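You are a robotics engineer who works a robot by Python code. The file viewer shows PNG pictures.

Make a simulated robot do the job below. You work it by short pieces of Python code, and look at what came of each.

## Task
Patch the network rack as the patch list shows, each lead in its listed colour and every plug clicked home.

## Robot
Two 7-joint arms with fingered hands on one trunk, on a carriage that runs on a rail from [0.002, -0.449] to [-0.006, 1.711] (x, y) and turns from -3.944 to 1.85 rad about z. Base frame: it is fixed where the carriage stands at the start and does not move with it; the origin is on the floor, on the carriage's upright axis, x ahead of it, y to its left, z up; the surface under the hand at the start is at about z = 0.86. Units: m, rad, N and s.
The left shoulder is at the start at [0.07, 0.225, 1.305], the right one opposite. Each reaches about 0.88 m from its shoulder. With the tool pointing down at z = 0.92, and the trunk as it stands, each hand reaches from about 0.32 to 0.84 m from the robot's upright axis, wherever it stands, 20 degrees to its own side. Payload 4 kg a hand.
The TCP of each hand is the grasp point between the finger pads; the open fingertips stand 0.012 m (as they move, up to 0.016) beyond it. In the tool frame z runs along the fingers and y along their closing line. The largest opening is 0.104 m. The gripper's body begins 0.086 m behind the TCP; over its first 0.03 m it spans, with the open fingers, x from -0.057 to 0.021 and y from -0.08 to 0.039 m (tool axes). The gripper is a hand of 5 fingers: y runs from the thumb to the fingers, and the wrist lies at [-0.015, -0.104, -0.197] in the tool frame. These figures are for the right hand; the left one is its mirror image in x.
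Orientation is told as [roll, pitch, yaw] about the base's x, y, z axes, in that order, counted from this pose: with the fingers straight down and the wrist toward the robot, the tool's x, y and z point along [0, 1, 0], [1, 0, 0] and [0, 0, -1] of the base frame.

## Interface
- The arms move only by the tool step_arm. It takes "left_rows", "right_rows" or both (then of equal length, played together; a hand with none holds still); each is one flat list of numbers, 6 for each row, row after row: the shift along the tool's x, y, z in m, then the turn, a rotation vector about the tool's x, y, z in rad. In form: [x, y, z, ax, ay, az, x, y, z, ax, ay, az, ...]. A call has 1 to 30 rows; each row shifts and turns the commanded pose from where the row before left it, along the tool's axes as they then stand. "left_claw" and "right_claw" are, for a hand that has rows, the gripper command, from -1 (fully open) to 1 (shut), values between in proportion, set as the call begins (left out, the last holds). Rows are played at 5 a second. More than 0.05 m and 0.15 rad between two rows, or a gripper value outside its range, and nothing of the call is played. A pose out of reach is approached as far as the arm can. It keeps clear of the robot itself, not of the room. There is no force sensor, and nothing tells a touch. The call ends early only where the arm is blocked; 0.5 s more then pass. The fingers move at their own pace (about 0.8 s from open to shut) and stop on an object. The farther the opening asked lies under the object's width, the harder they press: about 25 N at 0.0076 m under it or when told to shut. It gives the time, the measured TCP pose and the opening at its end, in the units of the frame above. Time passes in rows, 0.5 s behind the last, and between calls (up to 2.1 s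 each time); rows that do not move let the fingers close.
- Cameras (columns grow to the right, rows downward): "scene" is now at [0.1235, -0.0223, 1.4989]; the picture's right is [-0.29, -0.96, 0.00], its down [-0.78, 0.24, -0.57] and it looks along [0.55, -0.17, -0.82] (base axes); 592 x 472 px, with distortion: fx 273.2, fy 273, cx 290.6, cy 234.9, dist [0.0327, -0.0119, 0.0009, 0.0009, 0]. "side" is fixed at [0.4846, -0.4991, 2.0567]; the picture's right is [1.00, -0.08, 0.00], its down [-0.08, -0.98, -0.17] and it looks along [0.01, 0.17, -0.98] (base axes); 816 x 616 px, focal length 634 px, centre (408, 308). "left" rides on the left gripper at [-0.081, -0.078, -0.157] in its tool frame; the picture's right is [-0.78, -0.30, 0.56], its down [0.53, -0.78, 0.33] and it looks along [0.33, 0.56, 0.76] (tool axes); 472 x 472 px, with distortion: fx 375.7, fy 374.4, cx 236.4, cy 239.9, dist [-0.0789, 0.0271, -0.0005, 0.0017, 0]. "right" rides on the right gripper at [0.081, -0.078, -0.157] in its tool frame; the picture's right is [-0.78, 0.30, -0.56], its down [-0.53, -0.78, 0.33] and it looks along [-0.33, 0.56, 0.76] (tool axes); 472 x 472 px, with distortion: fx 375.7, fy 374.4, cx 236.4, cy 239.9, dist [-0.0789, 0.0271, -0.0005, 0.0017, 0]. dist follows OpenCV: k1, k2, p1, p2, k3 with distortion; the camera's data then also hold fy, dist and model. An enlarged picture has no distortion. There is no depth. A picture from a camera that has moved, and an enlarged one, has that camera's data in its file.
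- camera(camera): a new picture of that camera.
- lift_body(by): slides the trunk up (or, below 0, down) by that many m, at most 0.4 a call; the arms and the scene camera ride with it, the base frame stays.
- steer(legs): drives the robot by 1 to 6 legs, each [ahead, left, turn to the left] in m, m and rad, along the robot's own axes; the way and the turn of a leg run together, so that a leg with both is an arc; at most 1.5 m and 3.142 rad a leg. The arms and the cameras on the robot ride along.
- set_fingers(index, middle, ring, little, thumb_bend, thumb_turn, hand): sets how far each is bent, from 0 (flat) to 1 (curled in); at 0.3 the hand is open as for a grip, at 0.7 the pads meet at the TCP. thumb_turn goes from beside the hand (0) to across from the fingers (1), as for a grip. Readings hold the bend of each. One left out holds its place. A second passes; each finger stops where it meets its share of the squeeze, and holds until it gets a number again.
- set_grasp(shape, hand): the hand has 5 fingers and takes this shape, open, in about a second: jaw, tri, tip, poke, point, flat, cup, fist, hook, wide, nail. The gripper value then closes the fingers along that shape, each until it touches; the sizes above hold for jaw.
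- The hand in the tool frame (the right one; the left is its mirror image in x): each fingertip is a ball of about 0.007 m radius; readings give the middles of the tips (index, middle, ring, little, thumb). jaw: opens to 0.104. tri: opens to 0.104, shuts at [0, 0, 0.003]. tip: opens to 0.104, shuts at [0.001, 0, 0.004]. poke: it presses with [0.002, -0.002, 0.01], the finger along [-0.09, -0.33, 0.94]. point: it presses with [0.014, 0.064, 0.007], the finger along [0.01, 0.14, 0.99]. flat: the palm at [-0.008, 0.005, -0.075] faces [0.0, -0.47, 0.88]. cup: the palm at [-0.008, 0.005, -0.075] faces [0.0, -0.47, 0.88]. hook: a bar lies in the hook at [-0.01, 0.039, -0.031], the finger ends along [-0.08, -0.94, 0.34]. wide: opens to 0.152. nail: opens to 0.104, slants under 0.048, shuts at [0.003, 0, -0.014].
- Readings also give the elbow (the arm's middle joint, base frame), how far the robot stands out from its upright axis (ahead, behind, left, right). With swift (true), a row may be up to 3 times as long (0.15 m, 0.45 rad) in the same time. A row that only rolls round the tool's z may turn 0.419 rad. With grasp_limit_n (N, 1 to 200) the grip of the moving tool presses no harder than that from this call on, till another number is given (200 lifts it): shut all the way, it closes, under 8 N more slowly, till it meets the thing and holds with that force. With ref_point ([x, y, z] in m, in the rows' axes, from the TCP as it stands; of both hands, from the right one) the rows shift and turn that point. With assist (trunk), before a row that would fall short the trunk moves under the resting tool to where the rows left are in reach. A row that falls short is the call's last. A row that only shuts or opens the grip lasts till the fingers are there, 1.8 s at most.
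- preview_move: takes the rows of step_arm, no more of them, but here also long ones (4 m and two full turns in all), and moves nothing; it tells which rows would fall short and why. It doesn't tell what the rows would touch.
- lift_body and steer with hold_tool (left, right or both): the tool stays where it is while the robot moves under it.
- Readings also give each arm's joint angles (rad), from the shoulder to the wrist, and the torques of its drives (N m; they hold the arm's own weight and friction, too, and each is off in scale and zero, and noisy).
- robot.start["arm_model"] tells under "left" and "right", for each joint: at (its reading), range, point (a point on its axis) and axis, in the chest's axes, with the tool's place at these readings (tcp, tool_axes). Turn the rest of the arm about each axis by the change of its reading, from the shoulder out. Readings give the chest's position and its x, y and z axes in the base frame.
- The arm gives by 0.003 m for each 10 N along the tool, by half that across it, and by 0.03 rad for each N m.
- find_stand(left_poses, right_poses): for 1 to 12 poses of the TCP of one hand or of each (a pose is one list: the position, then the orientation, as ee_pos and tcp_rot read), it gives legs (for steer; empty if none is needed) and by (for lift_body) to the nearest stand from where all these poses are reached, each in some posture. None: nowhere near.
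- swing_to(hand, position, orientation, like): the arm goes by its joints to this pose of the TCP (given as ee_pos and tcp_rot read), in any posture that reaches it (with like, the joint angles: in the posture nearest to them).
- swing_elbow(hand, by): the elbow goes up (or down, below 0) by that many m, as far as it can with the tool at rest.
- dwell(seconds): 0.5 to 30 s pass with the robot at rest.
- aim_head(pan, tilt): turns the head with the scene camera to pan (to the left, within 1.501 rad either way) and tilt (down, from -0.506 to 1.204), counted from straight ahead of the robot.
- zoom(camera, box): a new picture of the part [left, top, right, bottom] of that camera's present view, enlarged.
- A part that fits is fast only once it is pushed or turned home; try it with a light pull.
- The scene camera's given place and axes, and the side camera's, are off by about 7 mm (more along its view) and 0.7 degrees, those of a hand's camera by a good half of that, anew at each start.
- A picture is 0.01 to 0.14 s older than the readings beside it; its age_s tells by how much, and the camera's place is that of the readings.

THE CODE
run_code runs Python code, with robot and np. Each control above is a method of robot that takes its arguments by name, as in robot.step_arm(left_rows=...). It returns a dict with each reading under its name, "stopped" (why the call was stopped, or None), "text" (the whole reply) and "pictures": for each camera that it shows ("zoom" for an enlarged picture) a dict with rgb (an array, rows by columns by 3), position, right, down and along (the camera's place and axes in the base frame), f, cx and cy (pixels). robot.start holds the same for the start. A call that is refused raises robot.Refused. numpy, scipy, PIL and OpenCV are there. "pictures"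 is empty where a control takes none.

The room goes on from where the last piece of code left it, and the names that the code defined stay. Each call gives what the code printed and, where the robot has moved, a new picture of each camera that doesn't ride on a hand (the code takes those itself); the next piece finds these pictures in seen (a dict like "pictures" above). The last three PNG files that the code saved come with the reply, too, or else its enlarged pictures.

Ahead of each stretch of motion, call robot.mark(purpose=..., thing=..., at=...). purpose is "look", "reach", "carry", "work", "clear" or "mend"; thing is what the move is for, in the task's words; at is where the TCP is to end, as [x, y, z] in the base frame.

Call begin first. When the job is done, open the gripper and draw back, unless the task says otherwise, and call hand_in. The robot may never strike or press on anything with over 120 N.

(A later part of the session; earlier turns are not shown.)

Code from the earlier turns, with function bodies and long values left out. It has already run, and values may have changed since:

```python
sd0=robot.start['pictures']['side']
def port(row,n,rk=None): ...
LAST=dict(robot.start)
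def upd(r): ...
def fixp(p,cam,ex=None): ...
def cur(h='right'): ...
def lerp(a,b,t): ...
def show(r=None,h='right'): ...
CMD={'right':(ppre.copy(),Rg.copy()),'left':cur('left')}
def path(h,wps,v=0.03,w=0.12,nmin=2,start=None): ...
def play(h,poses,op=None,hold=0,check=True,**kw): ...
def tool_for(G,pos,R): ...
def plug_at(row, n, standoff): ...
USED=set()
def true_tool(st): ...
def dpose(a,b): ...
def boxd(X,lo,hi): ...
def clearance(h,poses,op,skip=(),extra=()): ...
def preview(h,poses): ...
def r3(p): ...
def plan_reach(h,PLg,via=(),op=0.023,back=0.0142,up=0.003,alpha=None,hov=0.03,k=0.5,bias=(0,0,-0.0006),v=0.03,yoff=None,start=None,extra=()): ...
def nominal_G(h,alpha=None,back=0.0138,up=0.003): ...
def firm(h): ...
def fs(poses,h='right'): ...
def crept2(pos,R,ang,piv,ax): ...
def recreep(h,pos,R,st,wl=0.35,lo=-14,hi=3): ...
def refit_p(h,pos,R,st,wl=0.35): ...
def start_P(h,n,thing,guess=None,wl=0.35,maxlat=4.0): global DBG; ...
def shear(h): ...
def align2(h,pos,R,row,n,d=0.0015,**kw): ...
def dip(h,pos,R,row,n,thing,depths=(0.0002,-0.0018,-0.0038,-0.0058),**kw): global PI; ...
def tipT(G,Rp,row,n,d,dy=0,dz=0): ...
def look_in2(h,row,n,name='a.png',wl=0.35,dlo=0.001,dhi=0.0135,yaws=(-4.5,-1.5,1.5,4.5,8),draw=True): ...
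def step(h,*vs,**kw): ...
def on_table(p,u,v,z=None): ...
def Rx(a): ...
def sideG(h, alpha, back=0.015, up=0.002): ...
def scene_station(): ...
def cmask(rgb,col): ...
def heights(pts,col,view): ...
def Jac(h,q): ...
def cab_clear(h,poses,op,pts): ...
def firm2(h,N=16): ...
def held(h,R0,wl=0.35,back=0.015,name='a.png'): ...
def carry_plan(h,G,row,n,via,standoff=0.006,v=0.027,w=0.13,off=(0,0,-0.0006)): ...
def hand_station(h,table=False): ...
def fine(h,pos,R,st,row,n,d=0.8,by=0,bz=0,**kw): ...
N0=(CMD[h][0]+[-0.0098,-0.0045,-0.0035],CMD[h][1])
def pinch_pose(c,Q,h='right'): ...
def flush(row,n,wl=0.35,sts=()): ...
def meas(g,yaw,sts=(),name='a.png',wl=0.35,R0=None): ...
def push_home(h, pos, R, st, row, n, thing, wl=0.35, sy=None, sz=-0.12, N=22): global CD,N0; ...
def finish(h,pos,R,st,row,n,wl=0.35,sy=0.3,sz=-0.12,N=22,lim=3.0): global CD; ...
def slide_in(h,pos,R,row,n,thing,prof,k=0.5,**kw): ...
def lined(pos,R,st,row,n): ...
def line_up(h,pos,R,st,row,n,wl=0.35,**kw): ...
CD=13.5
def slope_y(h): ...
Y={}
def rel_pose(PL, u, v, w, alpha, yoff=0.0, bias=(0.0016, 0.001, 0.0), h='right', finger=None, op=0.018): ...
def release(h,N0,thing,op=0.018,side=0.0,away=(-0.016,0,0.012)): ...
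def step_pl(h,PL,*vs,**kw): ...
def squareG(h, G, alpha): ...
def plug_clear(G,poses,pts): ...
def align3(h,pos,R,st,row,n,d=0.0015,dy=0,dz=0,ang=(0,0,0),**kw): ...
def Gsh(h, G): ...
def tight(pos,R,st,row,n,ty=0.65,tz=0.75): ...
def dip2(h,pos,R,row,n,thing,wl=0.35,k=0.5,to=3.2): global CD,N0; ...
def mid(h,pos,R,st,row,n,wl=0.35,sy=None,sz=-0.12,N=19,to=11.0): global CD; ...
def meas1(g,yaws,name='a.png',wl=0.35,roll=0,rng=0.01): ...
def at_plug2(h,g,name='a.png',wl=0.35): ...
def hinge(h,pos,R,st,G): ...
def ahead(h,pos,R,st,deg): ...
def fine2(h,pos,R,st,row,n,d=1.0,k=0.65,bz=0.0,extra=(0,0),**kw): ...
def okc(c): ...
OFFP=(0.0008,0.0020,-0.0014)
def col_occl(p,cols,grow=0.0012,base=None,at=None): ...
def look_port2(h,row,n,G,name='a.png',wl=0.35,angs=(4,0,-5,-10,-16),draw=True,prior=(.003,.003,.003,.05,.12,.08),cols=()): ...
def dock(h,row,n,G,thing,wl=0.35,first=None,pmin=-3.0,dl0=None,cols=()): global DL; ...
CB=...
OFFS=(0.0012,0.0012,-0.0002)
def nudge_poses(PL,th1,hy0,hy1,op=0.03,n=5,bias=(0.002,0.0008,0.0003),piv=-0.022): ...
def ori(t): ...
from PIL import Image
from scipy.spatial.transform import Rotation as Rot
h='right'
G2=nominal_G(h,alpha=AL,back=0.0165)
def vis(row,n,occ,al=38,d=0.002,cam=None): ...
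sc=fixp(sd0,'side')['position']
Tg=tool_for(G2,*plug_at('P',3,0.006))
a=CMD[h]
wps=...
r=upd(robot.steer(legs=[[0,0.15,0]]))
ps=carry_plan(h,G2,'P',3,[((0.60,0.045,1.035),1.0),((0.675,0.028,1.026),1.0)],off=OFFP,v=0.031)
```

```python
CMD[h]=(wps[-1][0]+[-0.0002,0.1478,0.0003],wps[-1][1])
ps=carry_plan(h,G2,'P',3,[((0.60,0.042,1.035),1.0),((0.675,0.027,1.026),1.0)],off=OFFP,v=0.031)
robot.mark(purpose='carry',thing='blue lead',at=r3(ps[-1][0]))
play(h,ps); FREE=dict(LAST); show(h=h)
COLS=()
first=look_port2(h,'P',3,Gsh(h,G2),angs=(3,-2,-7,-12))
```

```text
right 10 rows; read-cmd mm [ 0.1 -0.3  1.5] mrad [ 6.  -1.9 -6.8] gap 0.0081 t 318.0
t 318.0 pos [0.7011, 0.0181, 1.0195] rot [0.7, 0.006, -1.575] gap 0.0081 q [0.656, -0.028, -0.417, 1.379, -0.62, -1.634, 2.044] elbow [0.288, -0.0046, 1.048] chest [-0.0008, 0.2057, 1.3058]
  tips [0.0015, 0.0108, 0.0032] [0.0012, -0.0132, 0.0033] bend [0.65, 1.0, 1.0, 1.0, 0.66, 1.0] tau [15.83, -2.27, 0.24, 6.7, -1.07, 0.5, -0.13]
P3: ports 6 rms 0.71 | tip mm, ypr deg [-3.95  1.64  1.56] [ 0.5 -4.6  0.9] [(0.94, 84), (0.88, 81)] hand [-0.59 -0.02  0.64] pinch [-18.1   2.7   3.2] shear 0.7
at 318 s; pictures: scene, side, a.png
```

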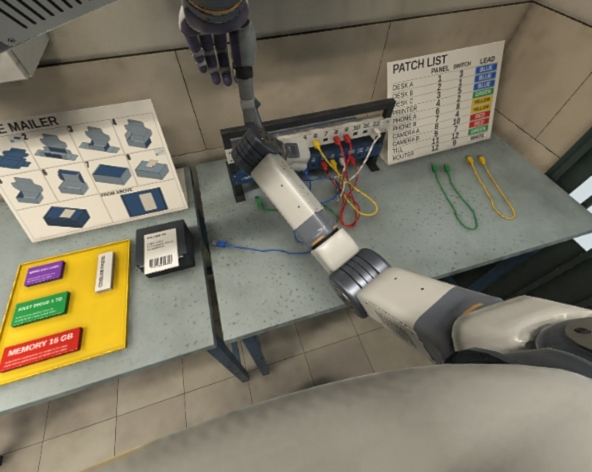

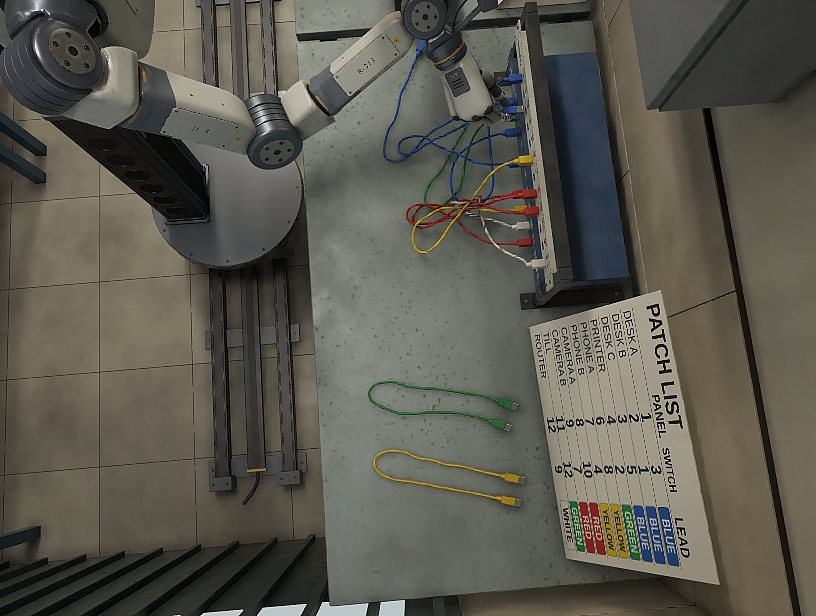

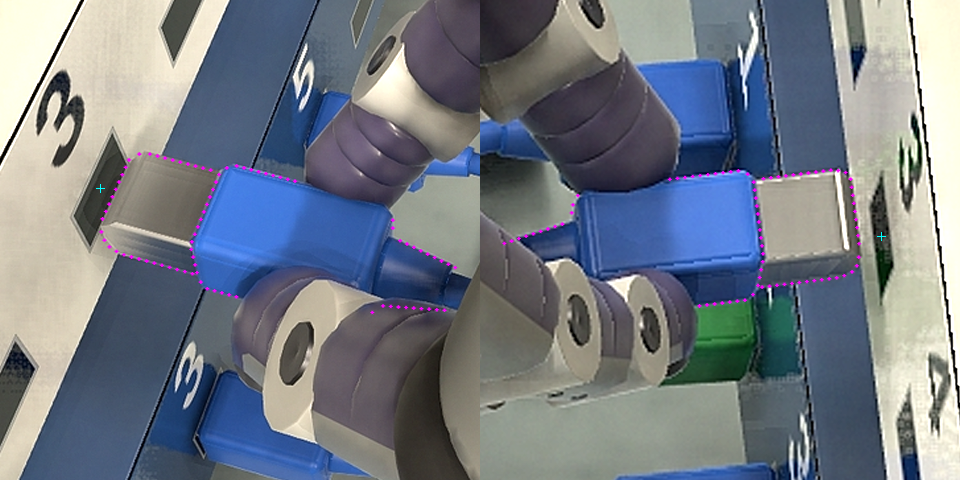

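```python
pos,R,st,ok=dock(h,'P',3,G2,'blue lead',first=first)
if ok:
    pos,R,st=mid(h,pos,R,st,'P',3,sz=-0.08)
    if CD>10: pos,R,st=finish(h,pos,R,st,'P',3,sy=slope_y(h)*0.9,sz=-0.1)
show(h=h)
```

```text
hinge -4.3 expect 0.0
right 3 rows; read-cmd mm [-1.2  0.3  0.6] mrad [ 5.5 -5.4 -8.3] gap 0.0091 t 319.1
P3: ports 6 rms 0.67 | tip mm, ypr deg [-1.82  0.4   1.67] [ 0.3 -3.3  0.4] [(0.95, 85), (0.86, 77)] hand [-1.2   0.1   0.93] pinch [-18.1   2.5   3. ] shear 2.1
hinge -4.6 creep 0.0 pred [-1.82  0.4   1.67] [ 0.3 -3.3  0.4]
right 2 rows; read-cmd mm [-1.7 -0.6  0.7] mrad [ 5.5 -5.4 -8.3] gap 0.0091 t 319.6
P3: ports 6 rms 0.81 | tip mm, ypr deg [-1.32  0.77  0.87] [ 0.3 -3.5  0.1] [(0.93, 85), (0.83, 77)] hand [-1.12  0.65  0.99] pinch [-18.1   2.5   3. ] shear 2.1
hinge -4.8 creep 0.0 pred [-1.32  0.77  0.87] [ 0.3 -3.5  0.1]
right 3 rows; read-cmd mm [-2.1 -0.4  0.3] mrad [ 5.5 -5.4 -8.3] gap 0.0092 t 320.5
P3 in: tip,ypr [2.48 0.05 0.1 ] [-0.3 -3.2 -0.2] [(0.94, 66), (0.91, 58)] pin [ 0.2 -1.5] ports 5 hand [-1.56  0.63  0.75] force [ 5.2 -0.5  0.1] index u,w [-15.5   2.4] thumb u,w [-17.3   3.1] shear 3.1
right 5 rows; read-cmd mm [-3.1 -0.3  1.9] mrad [  4.5  -4.4 -11.3] gap 0.0082 t 321.9
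P3 in: tip,ypr [ 7.26  0.09 -0.37] [-1.7  1.2  1.5] [(0.88, 52), (0.77, 47)] pin [0.9 0.2] ports 5 hand [-3.07  0.56  2.14] force [11.3  1.5 -0.1] index u,w [-15.5   2.9] thumb u,w [-15.1   3.2] shear -2.7
right 6 rows; read-cmd mm [-8.1 -2.3  2.6] mrad [  2.5   1.6 -19.3] gap 0.008 t 323.6
P3 in: tip,ypr [13.01  0.25 -0.45] [0.  0.5 0.2] [(0.89, 47), (0.65, 37)] pin [ 0.2 -0.2] ports 4 hand [-7.48 -0.92  3.08] force [19.2  3.4 -0.3] index u,w [-14.    2.5] thumb u,w [-16.5   3.9] shear 4.0
t 323.6 pos [0.7202, 0.0177, 1.0198] rot [0.668, 0.002, -1.594] gap 0.008 q [0.757, -0.028, -0.45, 1.225, -0.56, -1.632, 2.086] elbow [0.3166, -0.0044, 1.0706] chest [-0.0042, 0.2056, 1.3043]
  tips [0.0005, 0.0118, 0.0045] [-0.0011, -0.0112, 0.0015] bend [0.66, 1.0, 1.0, 1.0, 0.67, 1.0] tau [21.48, -4.19, 0.32, 7.5, -0.65, 3.86, 0.22]
at 324 s; pictures: scene, side, a.png, b.png, c.png
```

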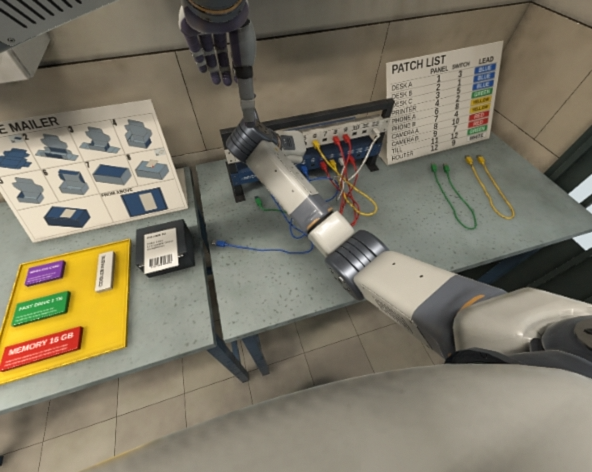

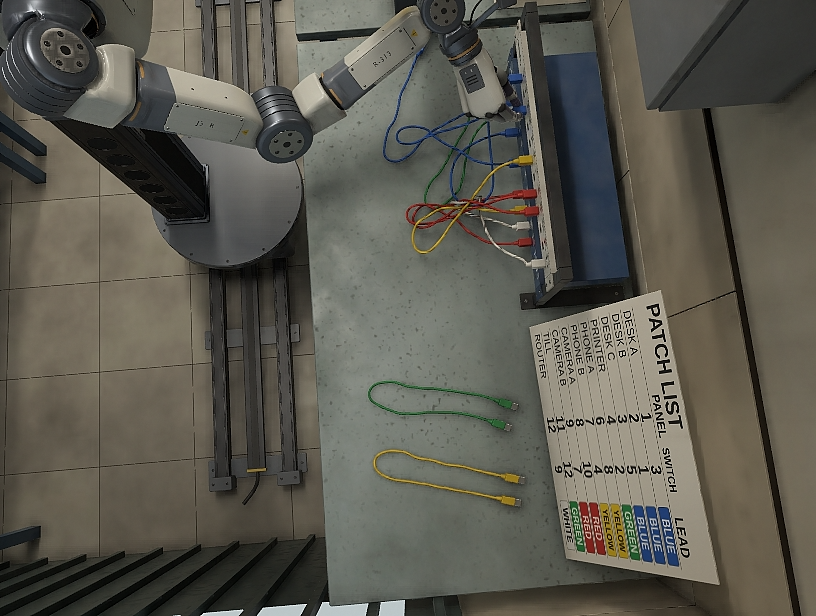

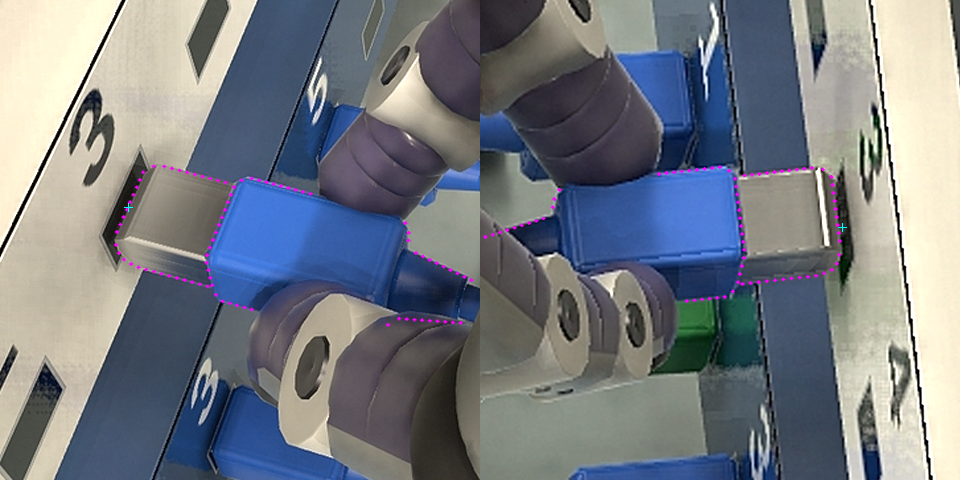

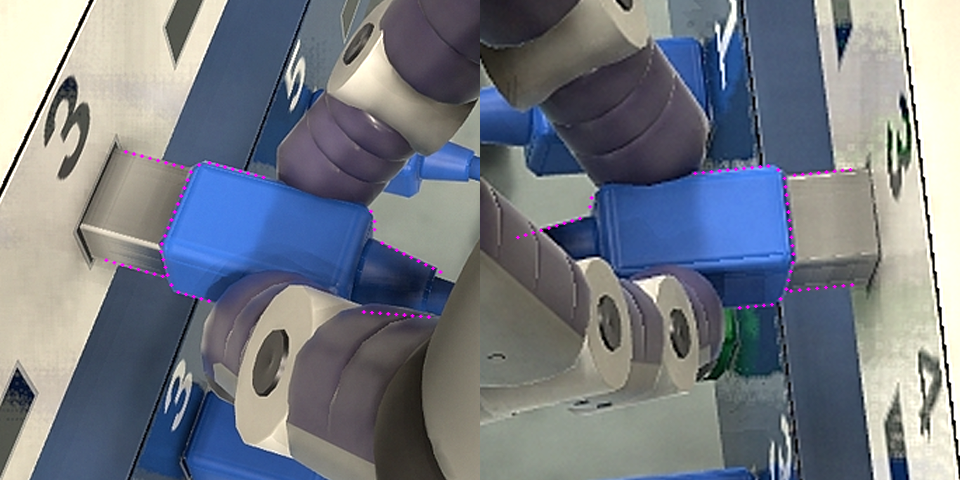

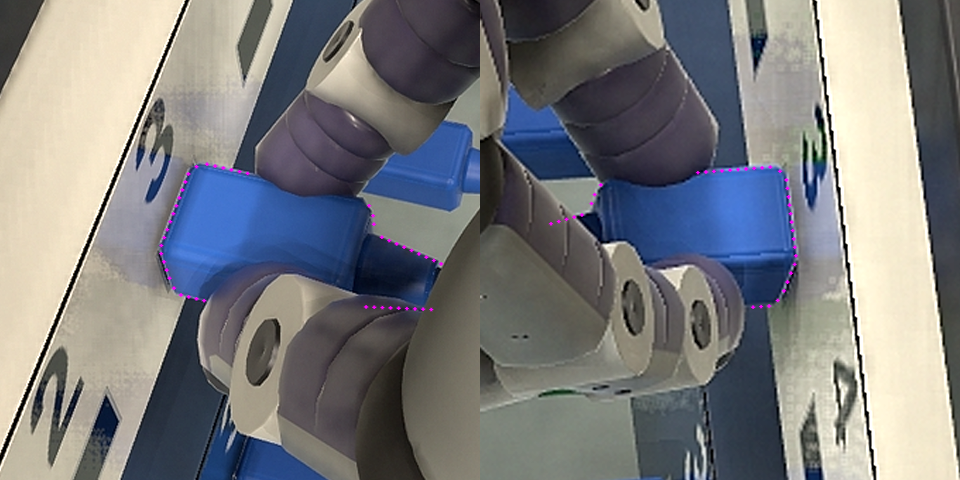

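```python
USED.add(('P',3))
PL=meas1(Y['GL'][0][:2],(-24,),name='a.png'); PLr=meas1(Y['GR'][0][:2],(-24,),name=None)
AL=np.radians(38)
T=rel_pose(PL,-0.016,0,0.003,AL); Gq=nominal_G(h,alpha=AL,back=0.016)
Ts=tool_for(Gq,*plug_at('S',12,-0.02)); Tp=tool_for(nominal_G(h,alpha=np.radians(40),back=0.016),*plug_at('P',11,-0.02))
Ty=rel_pose(Y['YL'],-0.016,0,0.003,AL)
print(fs([T,Ts,Tp])); print(fs([T,Ts,Tp,Ty]))
```

```text
plug [ 0.6793 -0.4913  0.8671] [-23.9  -1.8   5.2] [(0.84, 109)]
plug [ 0.663  -0.5278  0.8671] [-24.2  -2.2   2.8] [(0.84, 109)]
legs: [[0.0013, -0.0904, 0.0], [0.0, 0.0, 0.262]]
by: -0.2
legs: [[0.0029, -0.2095, 0.0], [0.0, 0.0, 0.262]]
by: -0.2
at 324 s; pictures: scene, side, a.png
```

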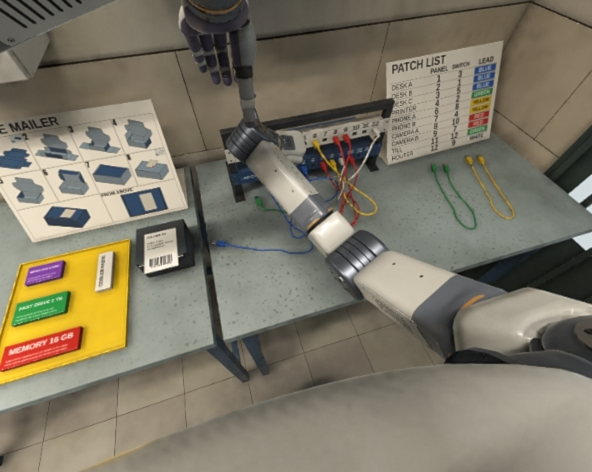

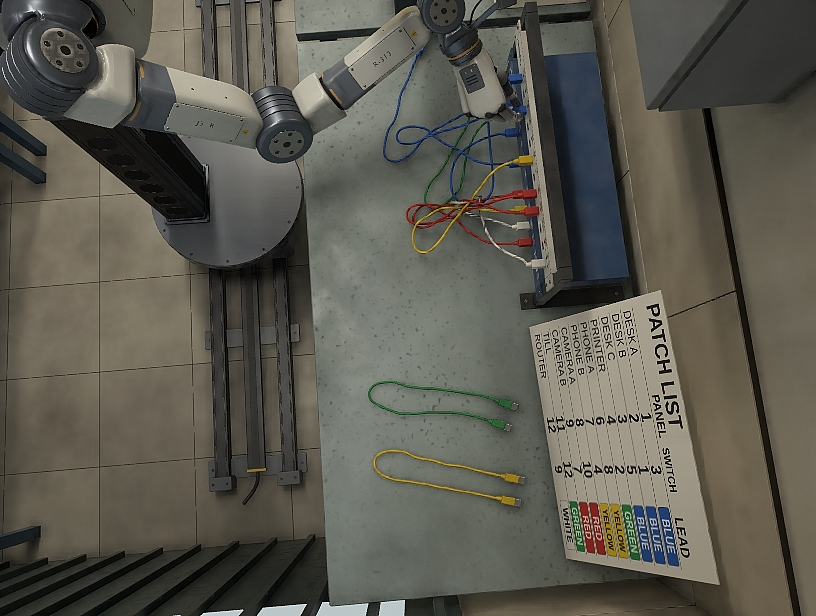

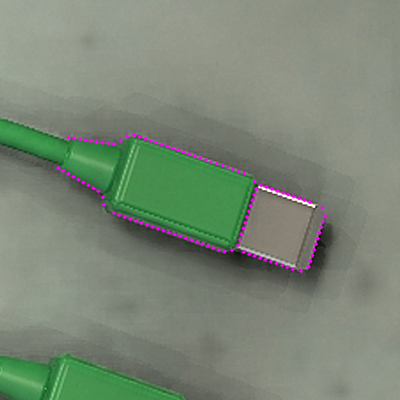

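```python
release(h,N0,'blue lead',op=0.020,away=(-0.04,0.0,0.036))
a0=CMD[h]; p0=cur(h)[0]; b0=LAST['robot x, y, heading']
im=flush('P',3)
robot.mark(purpose='reach',thing='green lead',at=r3(T[0]))
r=upd(robot.steer(legs=[[0,-0.295,0]])); print(b0,r['robot x, y, heading']); show(h=h)
print(cur(h)[0]-p0)
Image.fromarray(im).save('a.png')
```

```text
right 2 rows; read-cmd mm [ 0.3 -0.2  0.6] mrad [ 5.5 -6.4 -9.3] gap 0.0084 t 324.7
right 4 rows; read-cmd mm [-0.1 -1.3  1.5] mrad [ 5.5 -4.4 -9.3] gap 0.0194 t 327.3
P 3 [12.77  0.15  0.05] [ 0.5 -0.3  0.8] [(0.77, 81)]
[-0.0002, 0.2061, -0.007] [0.0013, -0.0835, -0.008]
t 329.5 pos [0.6798, -0.2702, 1.0542] rot [0.674, 0.004, -1.584] gap 0.0194 q [0.681, 0.016, -0.463, 1.504, -0.562, -1.787, 1.993] elbow [0.2969, -0.3075, 1.0541] chest [-0.0003, -0.0785, 1.3063]
  tips [0.0008, 0.0168, 0.0041] [0.0, -0.0176, 0.0034] bend [0.61, 0.93, 0.95, 0.96, 0.62, 1.0] tau [16.27, -1.62, 0.92, 5.77, -1.13, 0.4, -0.03]
[ 0.0008 -0.2855 -0.0004]
at 329 s; pictures: scene, side, a.png
```

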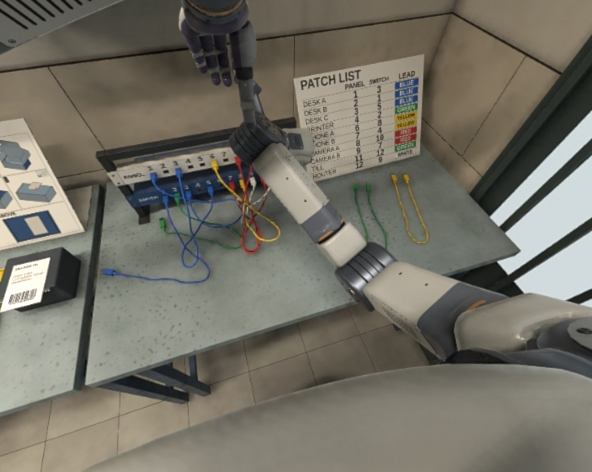

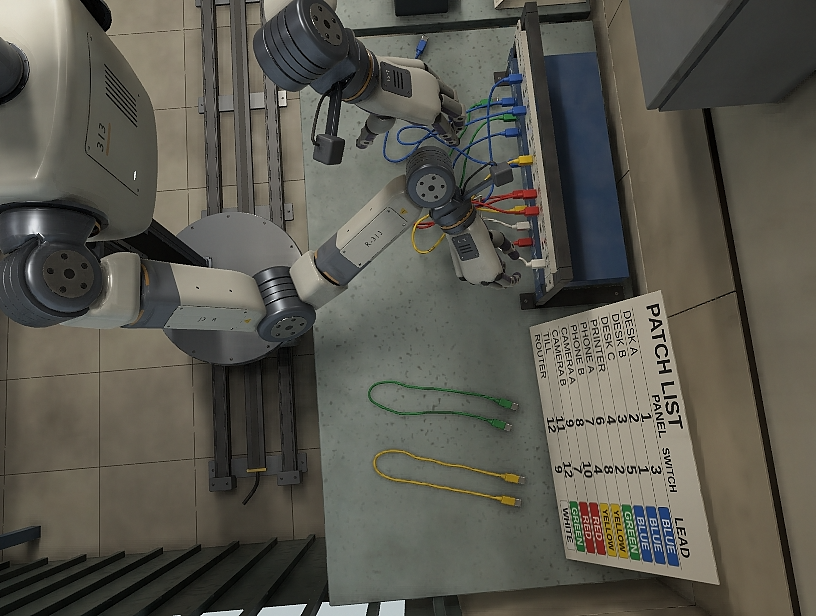

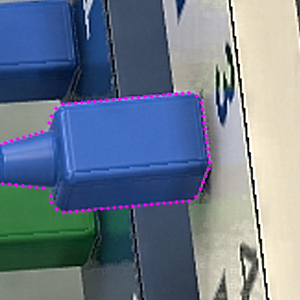

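```python
r=robot.camera(camera='right'); print({k:v for k,v in r.items() if k not in('pictures',)})
pc=r['pictures']['right']; Image.fromarray(pc['rgb']).save('a.png')
Rm=a0[1]; print('tool from camera data',np.array(pc['position'])-Rm@[0.081,-0.078,-0.157], a0[0])
CMD[h]=(a0[0]+[0.0008,-0.2865,0],a0[1])
try:
    st=hand_station(h); print(len(st['ports']),st['rms'],dpose(true_tool(st),CMD[h]))
except Exception as e: print(e)
```

```text
{'stopped': None, 'text': 'taken', 'taken': ''}
tool from camera data [ 0.6799 -0.2711  1.0537] [0.6791 0.0166 1.0531]
4 0.46 (array([ 0.1 , -0.77,  0.64]), array([ 5.4, -4.9, -8.2]))
at 329 s; pictures: a.png
```

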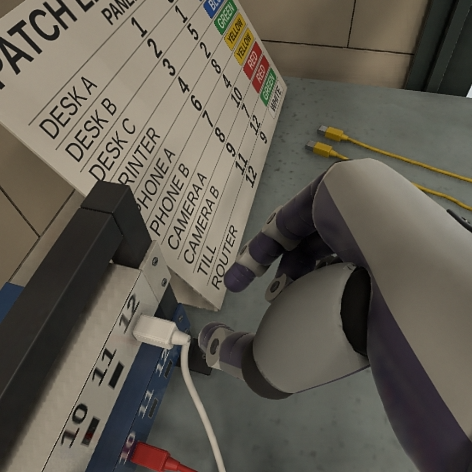

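```python
ps=plan_reach(h,PL,via=[((0.652,-0.385,0.985),0.55)],alpha=AL,back=0.016,yoff=np.radians(-1),hov=0.025,k=0.2,op=0.022,bias=(0.0015,0.0009,0),v=0.033,extra=[PLr])
preview(h,ps)
robot.mark(purpose='reach',thing='green lead',at=r3(ps[-1][0]))
play(h,ps,op=0.022)
pos,R,st=at_plug2(h,PL); show(h=h); print(okc(st['c']))
```

```text
clearance {'plug0': (0.5, 10, 1), 'table': (1.0, 10, 6)}
12 rows: every row is in reach
right 12 rows; read-cmd mm [-2.5 -0.4  0.3] mrad [ 3.9 -8.2 -0.8] gap 0.0218 t 332.4
side fit [ 0.6792 -0.4914  0.8671] [-23.7  -1.6   2.6] [(0.82, 109)]
ports 0 None | pinch centre in plug frame mm [-16.5   2.2   2.8] yaw diff -0.2 moved [-0.3  0.1 -0.3] [(0.85, 114)] hand [-1.56  1.21 -0.47] [ 7.6 -8.9 -3.6]
t 332.4 pos [0.661, -0.4857, 0.8721] rot [0.669, 0.007, -2.007] gap 0.0218 q [0.572, 0.178, -0.246, 1.044, -0.6, -1.463, 2.4] elbow [0.2667, -0.3613, 1.0351] chest [-0.0, -0.0806, 1.3077]
  tips [0.0002, 0.0191, 0.0044] [0.0, -0.0188, 0.0033] bend [0.61, 0.93, 0.95, 0.96, 0.61, 1.0] tau [14.01, 1.51, 0.21, 6.63, -0.65, 0.03, -0.23]
True
at 332 s; pictures: scene, side, a.png
```

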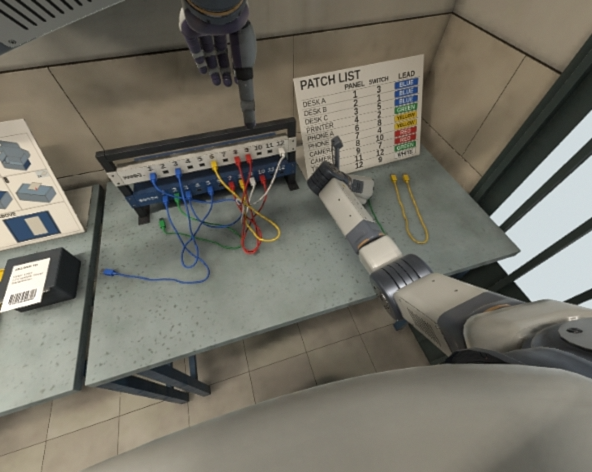

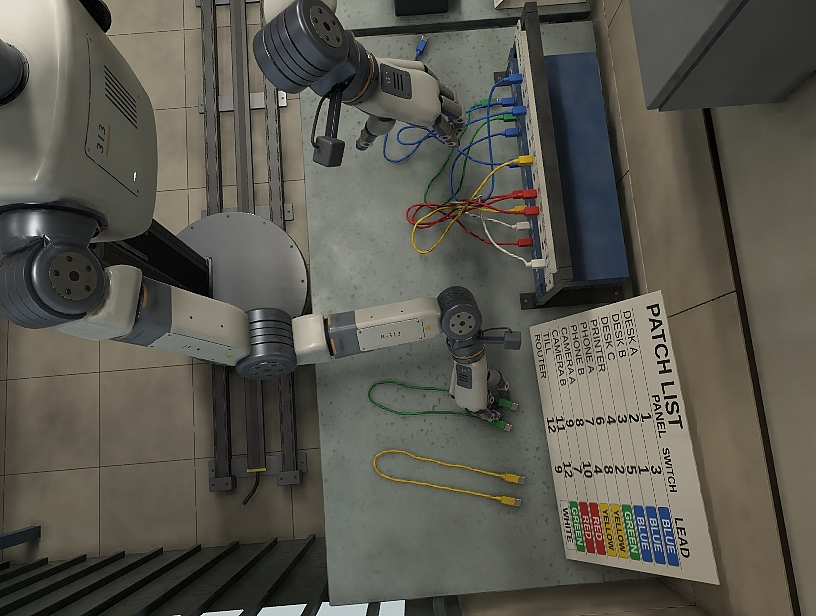

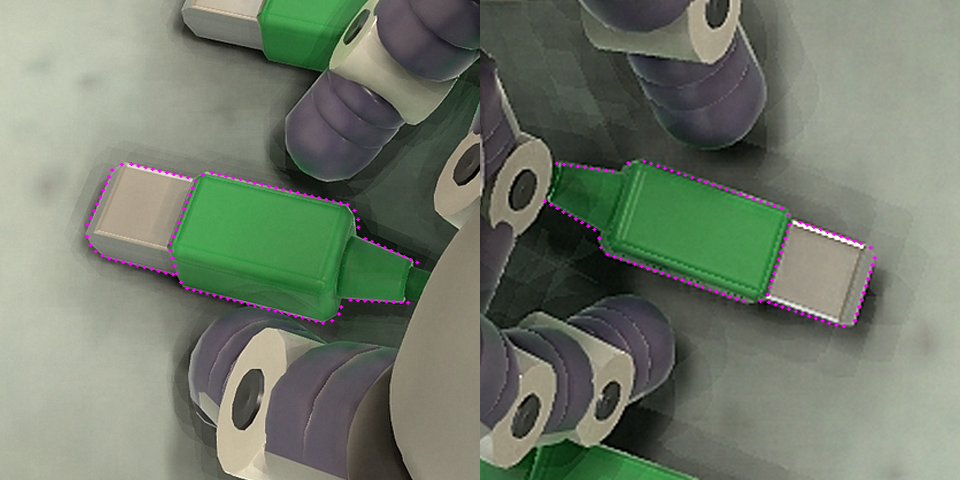

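```python
sep=firm2(h,17)
pos,R,G=held(h,PL[1],back=0.0165,name='b.png')
G2=nominal_G(h,alpha=AL,back=0.016)
print(np.round((G[0]-G2[0])*1e3,1),np.round(np.degrees(Rot.from_matrix(G[1]@G2[1].T).as_rotvec()),1))
via=[((0.663,-0.472,0.898),0.1),((0.655,-0.37,0.932),0.65),((0.667,-0.277,0.935),1.0)]
ps=carry_plan(h,G2,'S',12,via,off=OFFS,v=0.031)
preview(h,ps+[(ps[-1][0]+[0.03,0,0],ps[-1][1])]); print(clearance(h,ps,0.012)); print(cab_clear(h,ps[-5:],0.012,CB['P12']),plug_clear(G2,ps[-5:],CB['P12']))
if 0.022<sep<0.026:
    robot.mark(purpose='carry',thing='green lead',at=r3(ps[-1][0]))
    play(h,ps); FREE=dict(LAST); show(h=h)
    first=look_port2(h,'S',12,Gsh(h,G2),angs=(3,-2,-7,-12))
```

```text
right 1 rows; read-cmd mm [-0.8 -0.3 -0.9] mrad [ 5.7 -9.  -0.8] gap 0.0125 t 334.6
t 334.6 pos [0.6627, -0.4856, 0.8709] rot [0.669, 0.009, -2.007] gap 0.0125 q [0.571, 0.178, -0.246, 1.045, -0.6, -1.461, 2.4] elbow [0.2649, -0.3625, 1.0346] chest [0.0001, -0.0805, 1.3077]
  tips [0.001, 0.0104, 0.0043] [0.0011, -0.0137, 0.0031] bend [0.67, 1.0, 1.0, 1.0, 0.64, 1.0] tau [13.81, 1.63, 0.36, 5.95, -0.77, -0.05, -0.16]
sep 24.1 shear -0.2
held [ 0.6786 -0.4907  0.8699] [-23.8   0.1   1.7] [(0.6, 83), (0.78, 96)] pinch [-16.9  -0.4  -2. ] hand [-3.28 -0.31 -2.2 ] ports 0
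[ 3.8 -2.8 -3.3] [ 1.7 -0.4 -0.5]
13 rows: every row is in reach
{}
[(63, 7, 16), (42, 7, 8), (27, 7, 5), (10, 7, 10), (-2, 8, 1)] [76, 54, 43, 38, 35]
right 12 rows; read-cmd mm [-1.3 -2.   2.3] mrad [  7.   -1.8 -13.8] gap 0.01 t 337.5
t 337.5 pos [0.7014, -0.2628, 0.9368] rot [0.665, 0.007, -1.582] gap 0.01 q [0.644, -0.002, -0.524, 1.183, -0.553, -1.532, 2.227] elbow [0.2852, -0.299, 1.0477] chest [0.0009, -0.0809, 1.3058]
  tips [0.0009, 0.0107, 0.0052] [-0.0001, -0.0131, 0.0034] bend [0.66, 1.0, 1.0, 1.0, 0.65, 1.0] tau [15.66, -1.83, 1.22, 7.19, -1.04, 0.28, -0.1]
S12: ports 3 rms 0.84 | tip mm, ypr deg [-2.08  1.92  2.22] [ 1.4 -1.3  2. ] [(0.86, 83), (0.94, 85)] hand [1.12 0.56 2.18] pinch [-17.4   2.7   3.4] shear 2.4
at 338 s; pictures: scene, side, b.png, a.png
```

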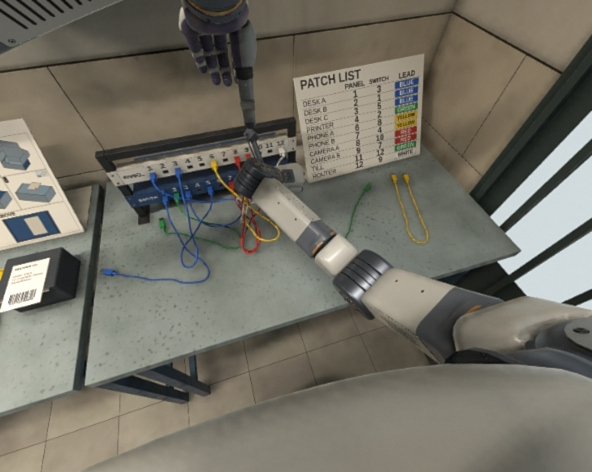

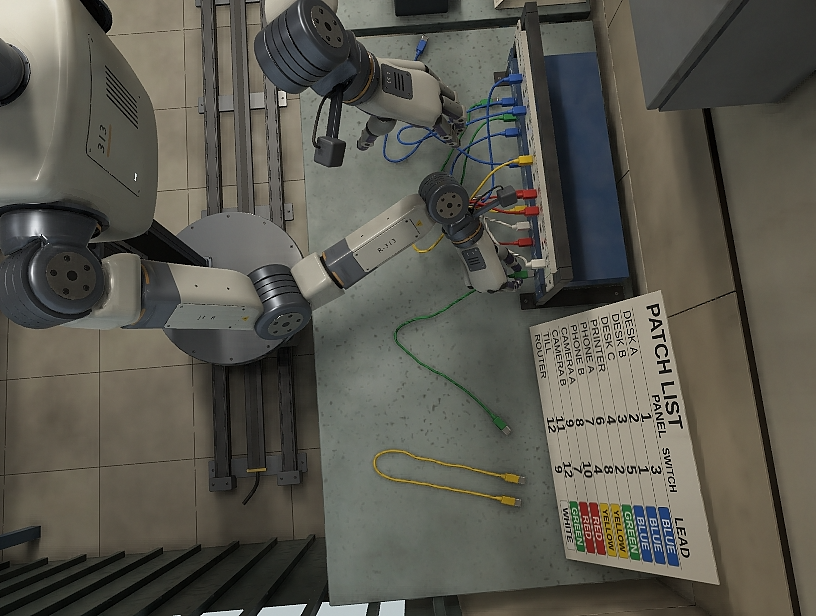

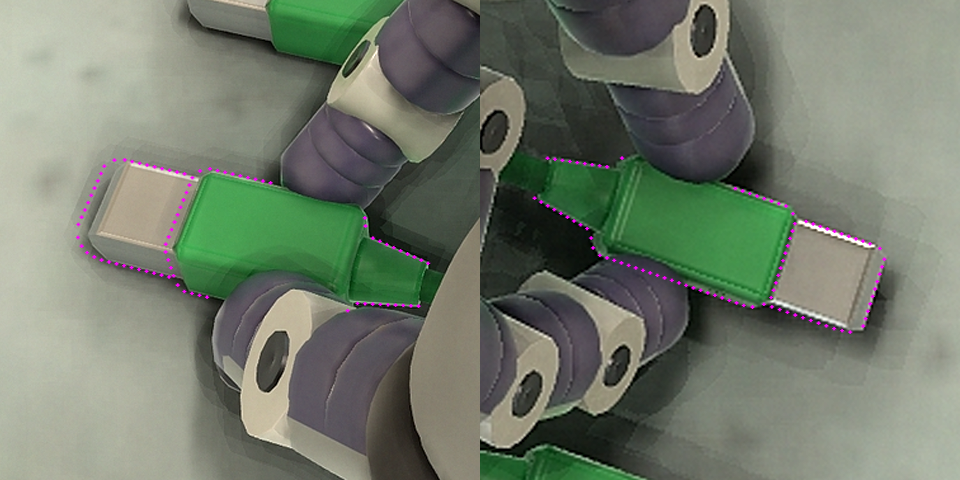

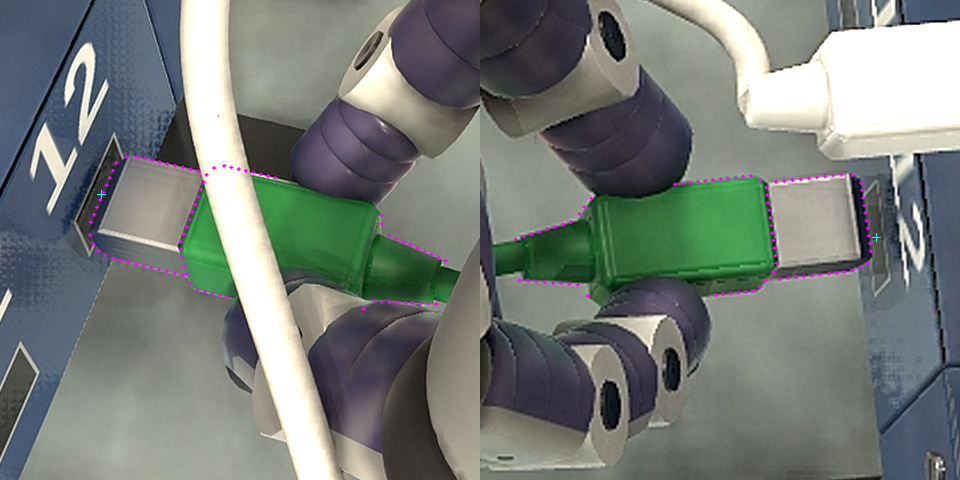

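```python
pos,R,st,ok=dock(h,'S',12,G2,'green lead',first=first)
show(h=h)
```

```text
hinge -1.1 expect 0.0
right 3 rows; read-cmd mm [ 0.7 -1.9 -0.2] mrad [ 7.6 -2.7 -7. ] gap 0.01 t 338.4
S12: ports 2 rms 0.16 | tip mm, ypr deg [-2.09  0.14  0.46] [ 0.8 -0.7  2.3] [(0.75, 83), (0.94, 84)] hand [ 0.79 -0.34  0.72] pinch [-16.9   2.    2.2] shear 2.4
hinge -0.6 creep 0.0 pred [-2.09  0.14  0.46] [ 0.8 -0.7  2.3]
right 4 rows; read-cmd mm [ 0.2 -1.4 -0.5] mrad [ 8.7 -1.7 -6. ] gap 0.01 t 339.6
S12 in: tip,ypr [2.38 0.25 0.31] [ 0.5 -1.5  2. ] [(0.81, 67), (0.91, 66)] pin [-0.  -0.4] ports 3 hand [-0.27  0.45  1.6 ] force [ 5.1  0.8 -0.6] index u,w [-15.6   2. ] thumb u,w [-16.6   2.1] shear 2.4
t 339.6 pos [0.709, -0.2634, 0.9326] rot [0.664, 0.008, -1.593] gap 0.01 q [0.661, -0.012, -0.518, 1.14, -0.559, -1.522, 2.244] elbow [0.2899, -0.2942, 1.0477] chest [0.0005, -0.081, 1.3058]
  tips [0.0009, 0.0107, 0.0052] [-0.0001, -0.0131, 0.0034] bend [0.66, 1.0, 1.0, 1.0, 0.65, 1.0] tau [17.52, -2.37, 1.17, 7.01, -1.05, 0.77, -0.09]
at 340 s; pictures: scene, side, a.png, b.png
```

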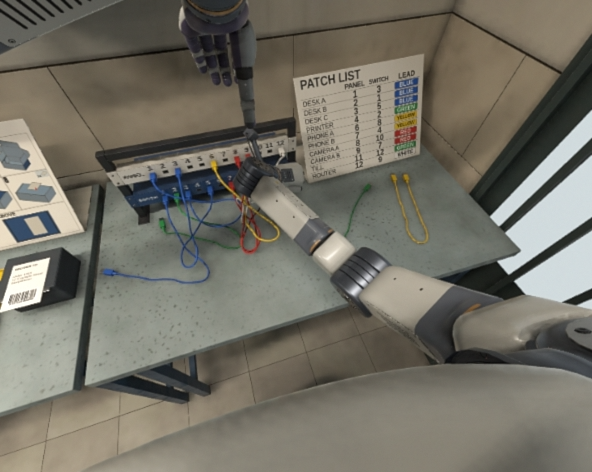

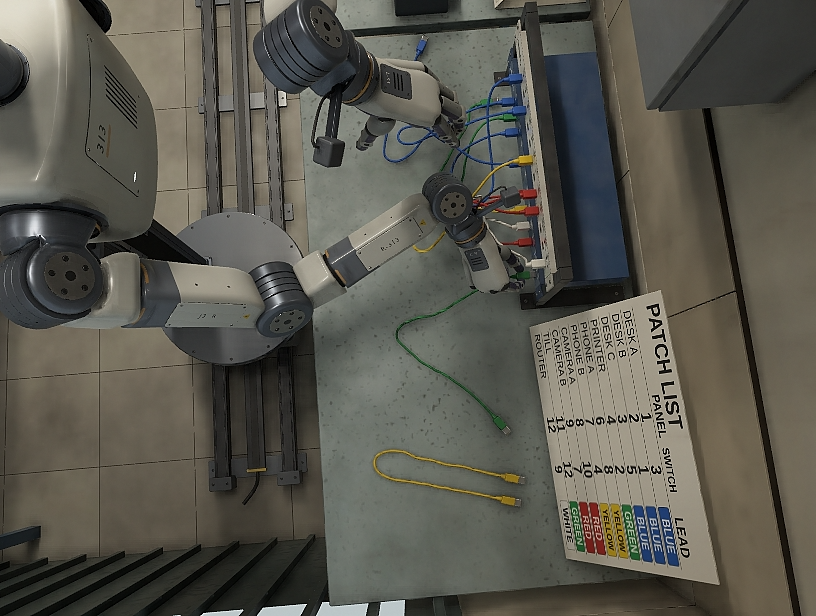

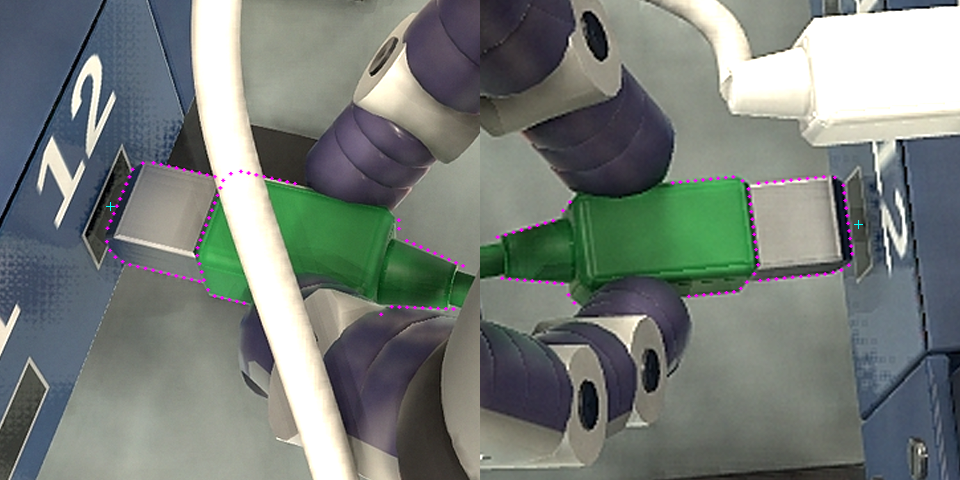

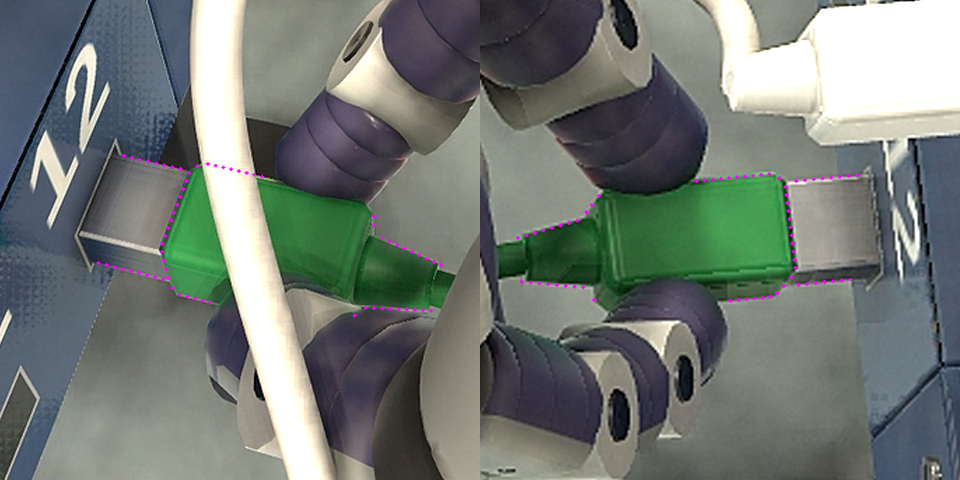

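```python
pos,R,st=mid(h,pos,R,st,'S',12,sz=-0.08)
if CD>10: pos,R,st=finish(h,pos,R,st,'S',12,sy=slope_y(h)*0.9,sz=-0.1)
show(h=h)
```

```text
right 4 rows; read-cmd mm [-2.2 -1.6  1.3] mrad [  6.7  -1.7 -13. ] gap 0.0079 t 340.8
S12 in: tip,ypr [7.13 0.21 0.07] [ 2.3 -1.8  1.4] [(0.78, 54), (0.91, 54)] pin [-0.9 -0.8] ports 3 hand [-1.89 -1.88  1.08] force [ 7.3  3.  -0.2] index u,w [-14.5   1.8] thumb u,w [-15.5   3. ] shear 2.8
right 6 rows; read-cmd mm [-5.9 -5.7  2. ] mrad [  3.8   2.4 -18. ] gap 0.007 t 342.3
S12 in: tip,ypr [13.04  0.23 -0.08] [0.7 0.1 1.5] [(0.81, 47), (0.86, 42)] pin [-0.1 -0. ] ports 3 hand [-6.51 -3.98  1.78] force [19.1  4.6 -1.7] index u,w [-13.2   2.3] thumb u,w [-16.4   2.4] shear 8.0
t 342.3 pos [0.7224, -0.2618, 0.9357] rot [0.66, 0.003, -1.605] gap 0.007 q [0.735, -0.012, -0.571, 1.031, -0.504, -1.51, 2.293] elbow [0.3028, -0.2945, 1.064] chest [-0.0032, -0.081, 1.3061]
  tips [0.0009, 0.0107, 0.0052] [-0.0021, -0.0106, 0.0021] bend [0.65, 1.0, 1.0, 1.0, 0.66, 1.0] tau [22.19, -4.67, 0.85, 8.61, -1.0, 3.54, 0.06]
at 342 s; pictures: scene, side, c.png
```

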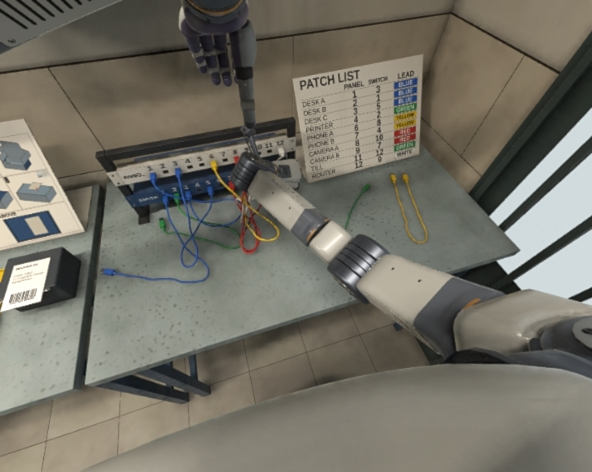

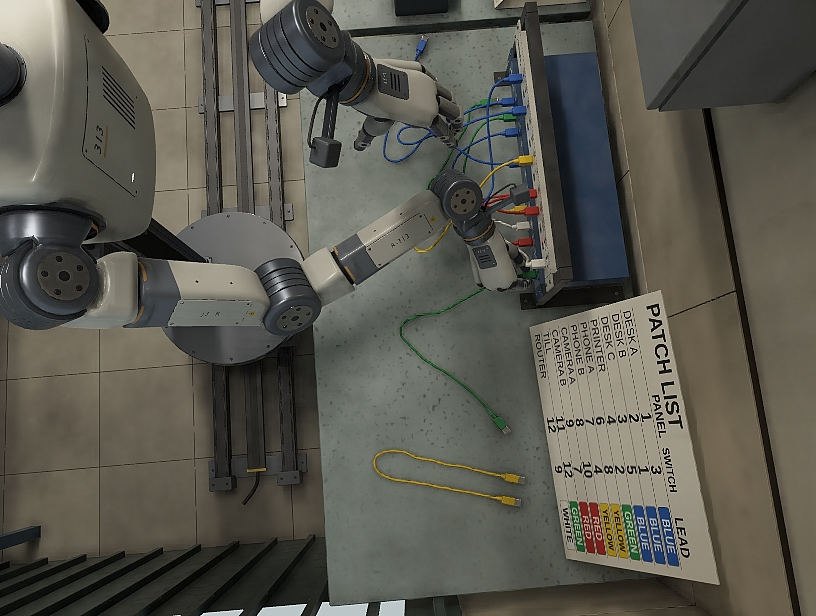

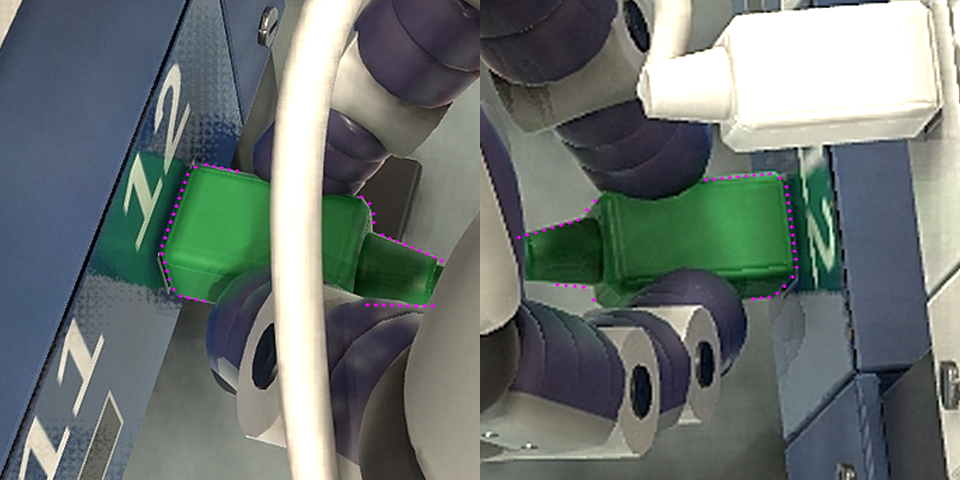

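```python
USED.add(('S',12))
PL=meas1((0.662,-0.532),(-60,-50,-40),name='b.png')
AL=np.radians(40)
Lq=(N0[0]+[-0.02,0,0.018],N0[1])
ps=plan_reach(h,PL,via=[((0.672,-0.285,0.968),0.05),((0.645,-0.41,0.955),0.55)],alpha=AL,back=0.016,yoff=np.radians(-1),hov=0.025,k=0.2,op=0.022,bias=(0.0015,0.0005,0),v=0.033,start=Lq)
print(cab_clear(h,[Lq]+ps[:6],0.022,CB['P12']))
preview(h,[Lq]+ps)
```

```text
plug [ 0.6611 -0.5309  0.8671] [-54.6  -2.2   2.3] [(0.92, 111)]
clearance {'table': (1.0, 11, 6), 'sign': (3.6, 11, 23)}
[(-6, 7, 0), (8, 7, -5), (22, 6, 10), (36, 7, 9), (54, 7, 18), (71, 9, 12), (87, 10, -8)]
14 rows: every row is in reach
at 342 s; pictures: scene, side, b.png
```

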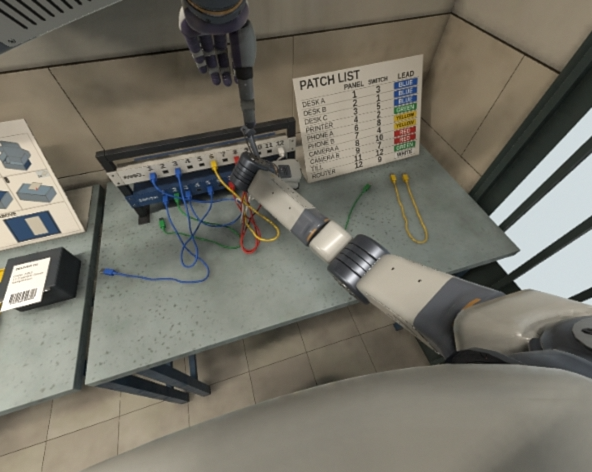

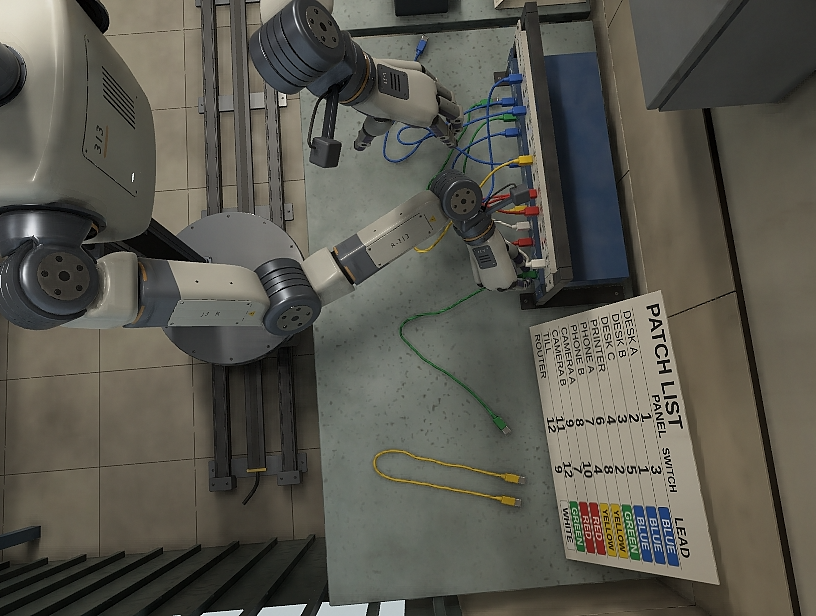

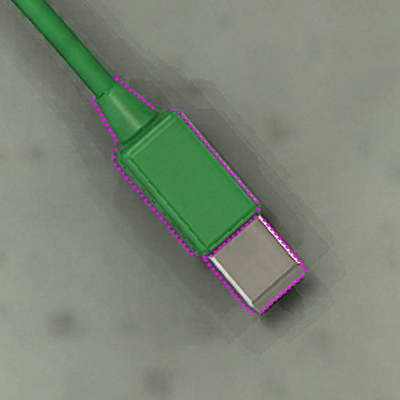

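```python
release(h,N0,'green lead',op=0.018,away=(-0.02,0,0.018))
robot.mark(purpose='reach',thing='green lead',at=r3(ps[-1][0]))
play(h,ps,op=0.022)
im=flush('S',12); Image.fromarray(im).save('b.png')
pos,R,st=at_plug2(h,PL); show(h=h); print(okc(st['c']))
```

```text
right 2 rows; read-cmd mm [ 1.2 -1.   1.8] mrad [  8.6  -3.7 -11. ] gap 0.0066 t 343.2
right 4 rows; read-cmd mm [-0.  -2.9  1.2] mrad [ 6.6 -3.6 -8. ] gap 0.0188 t 344.7
right 13 rows; read-cmd mm [-0.1  0.2  0.6] mrad [ 6.3 -5.4 -5.2] gap 0.022 t 347.8
S 12 [12.86  0.11  0.05] [ 1.2 -0.5  1.4] [(0.95, 78)]
side fit [ 0.6613 -0.5306  0.8671] [-54.4  -1.3   6.7] [(0.91, 111)]
ports 0 None | pinch centre in plug frame mm [-16.3   3.2   2.8] yaw diff -0.3 moved [-0.6 -0.8 -0.1] [(0.91, 114)] hand [0.39 0.93 0.07] [ 7.  -4.9 -6.6]
t 347.8 pos [0.6502, -0.5169, 0.8724] rot [0.696, 0.008, -2.546] gap 0.022 q [1.012, 0.075, -0.251, 0.211, -0.604, -1.525, 2.943] elbow [0.3663, -0.3299, 1.1433] chest [0.001, -0.0797, 1.3074]
  tips [0.0005, 0.0183, 0.0038] [-0.0003, -0.0193, 0.0029] bend [0.61, 0.93, 0.95, 0.96, 0.61, 1.0] tau [18.1, 0.9, -0.61, 5.1, -0.73, -0.34, -0.14]
True
at 348 s; pictures: scene, side, b.png, a.png
```

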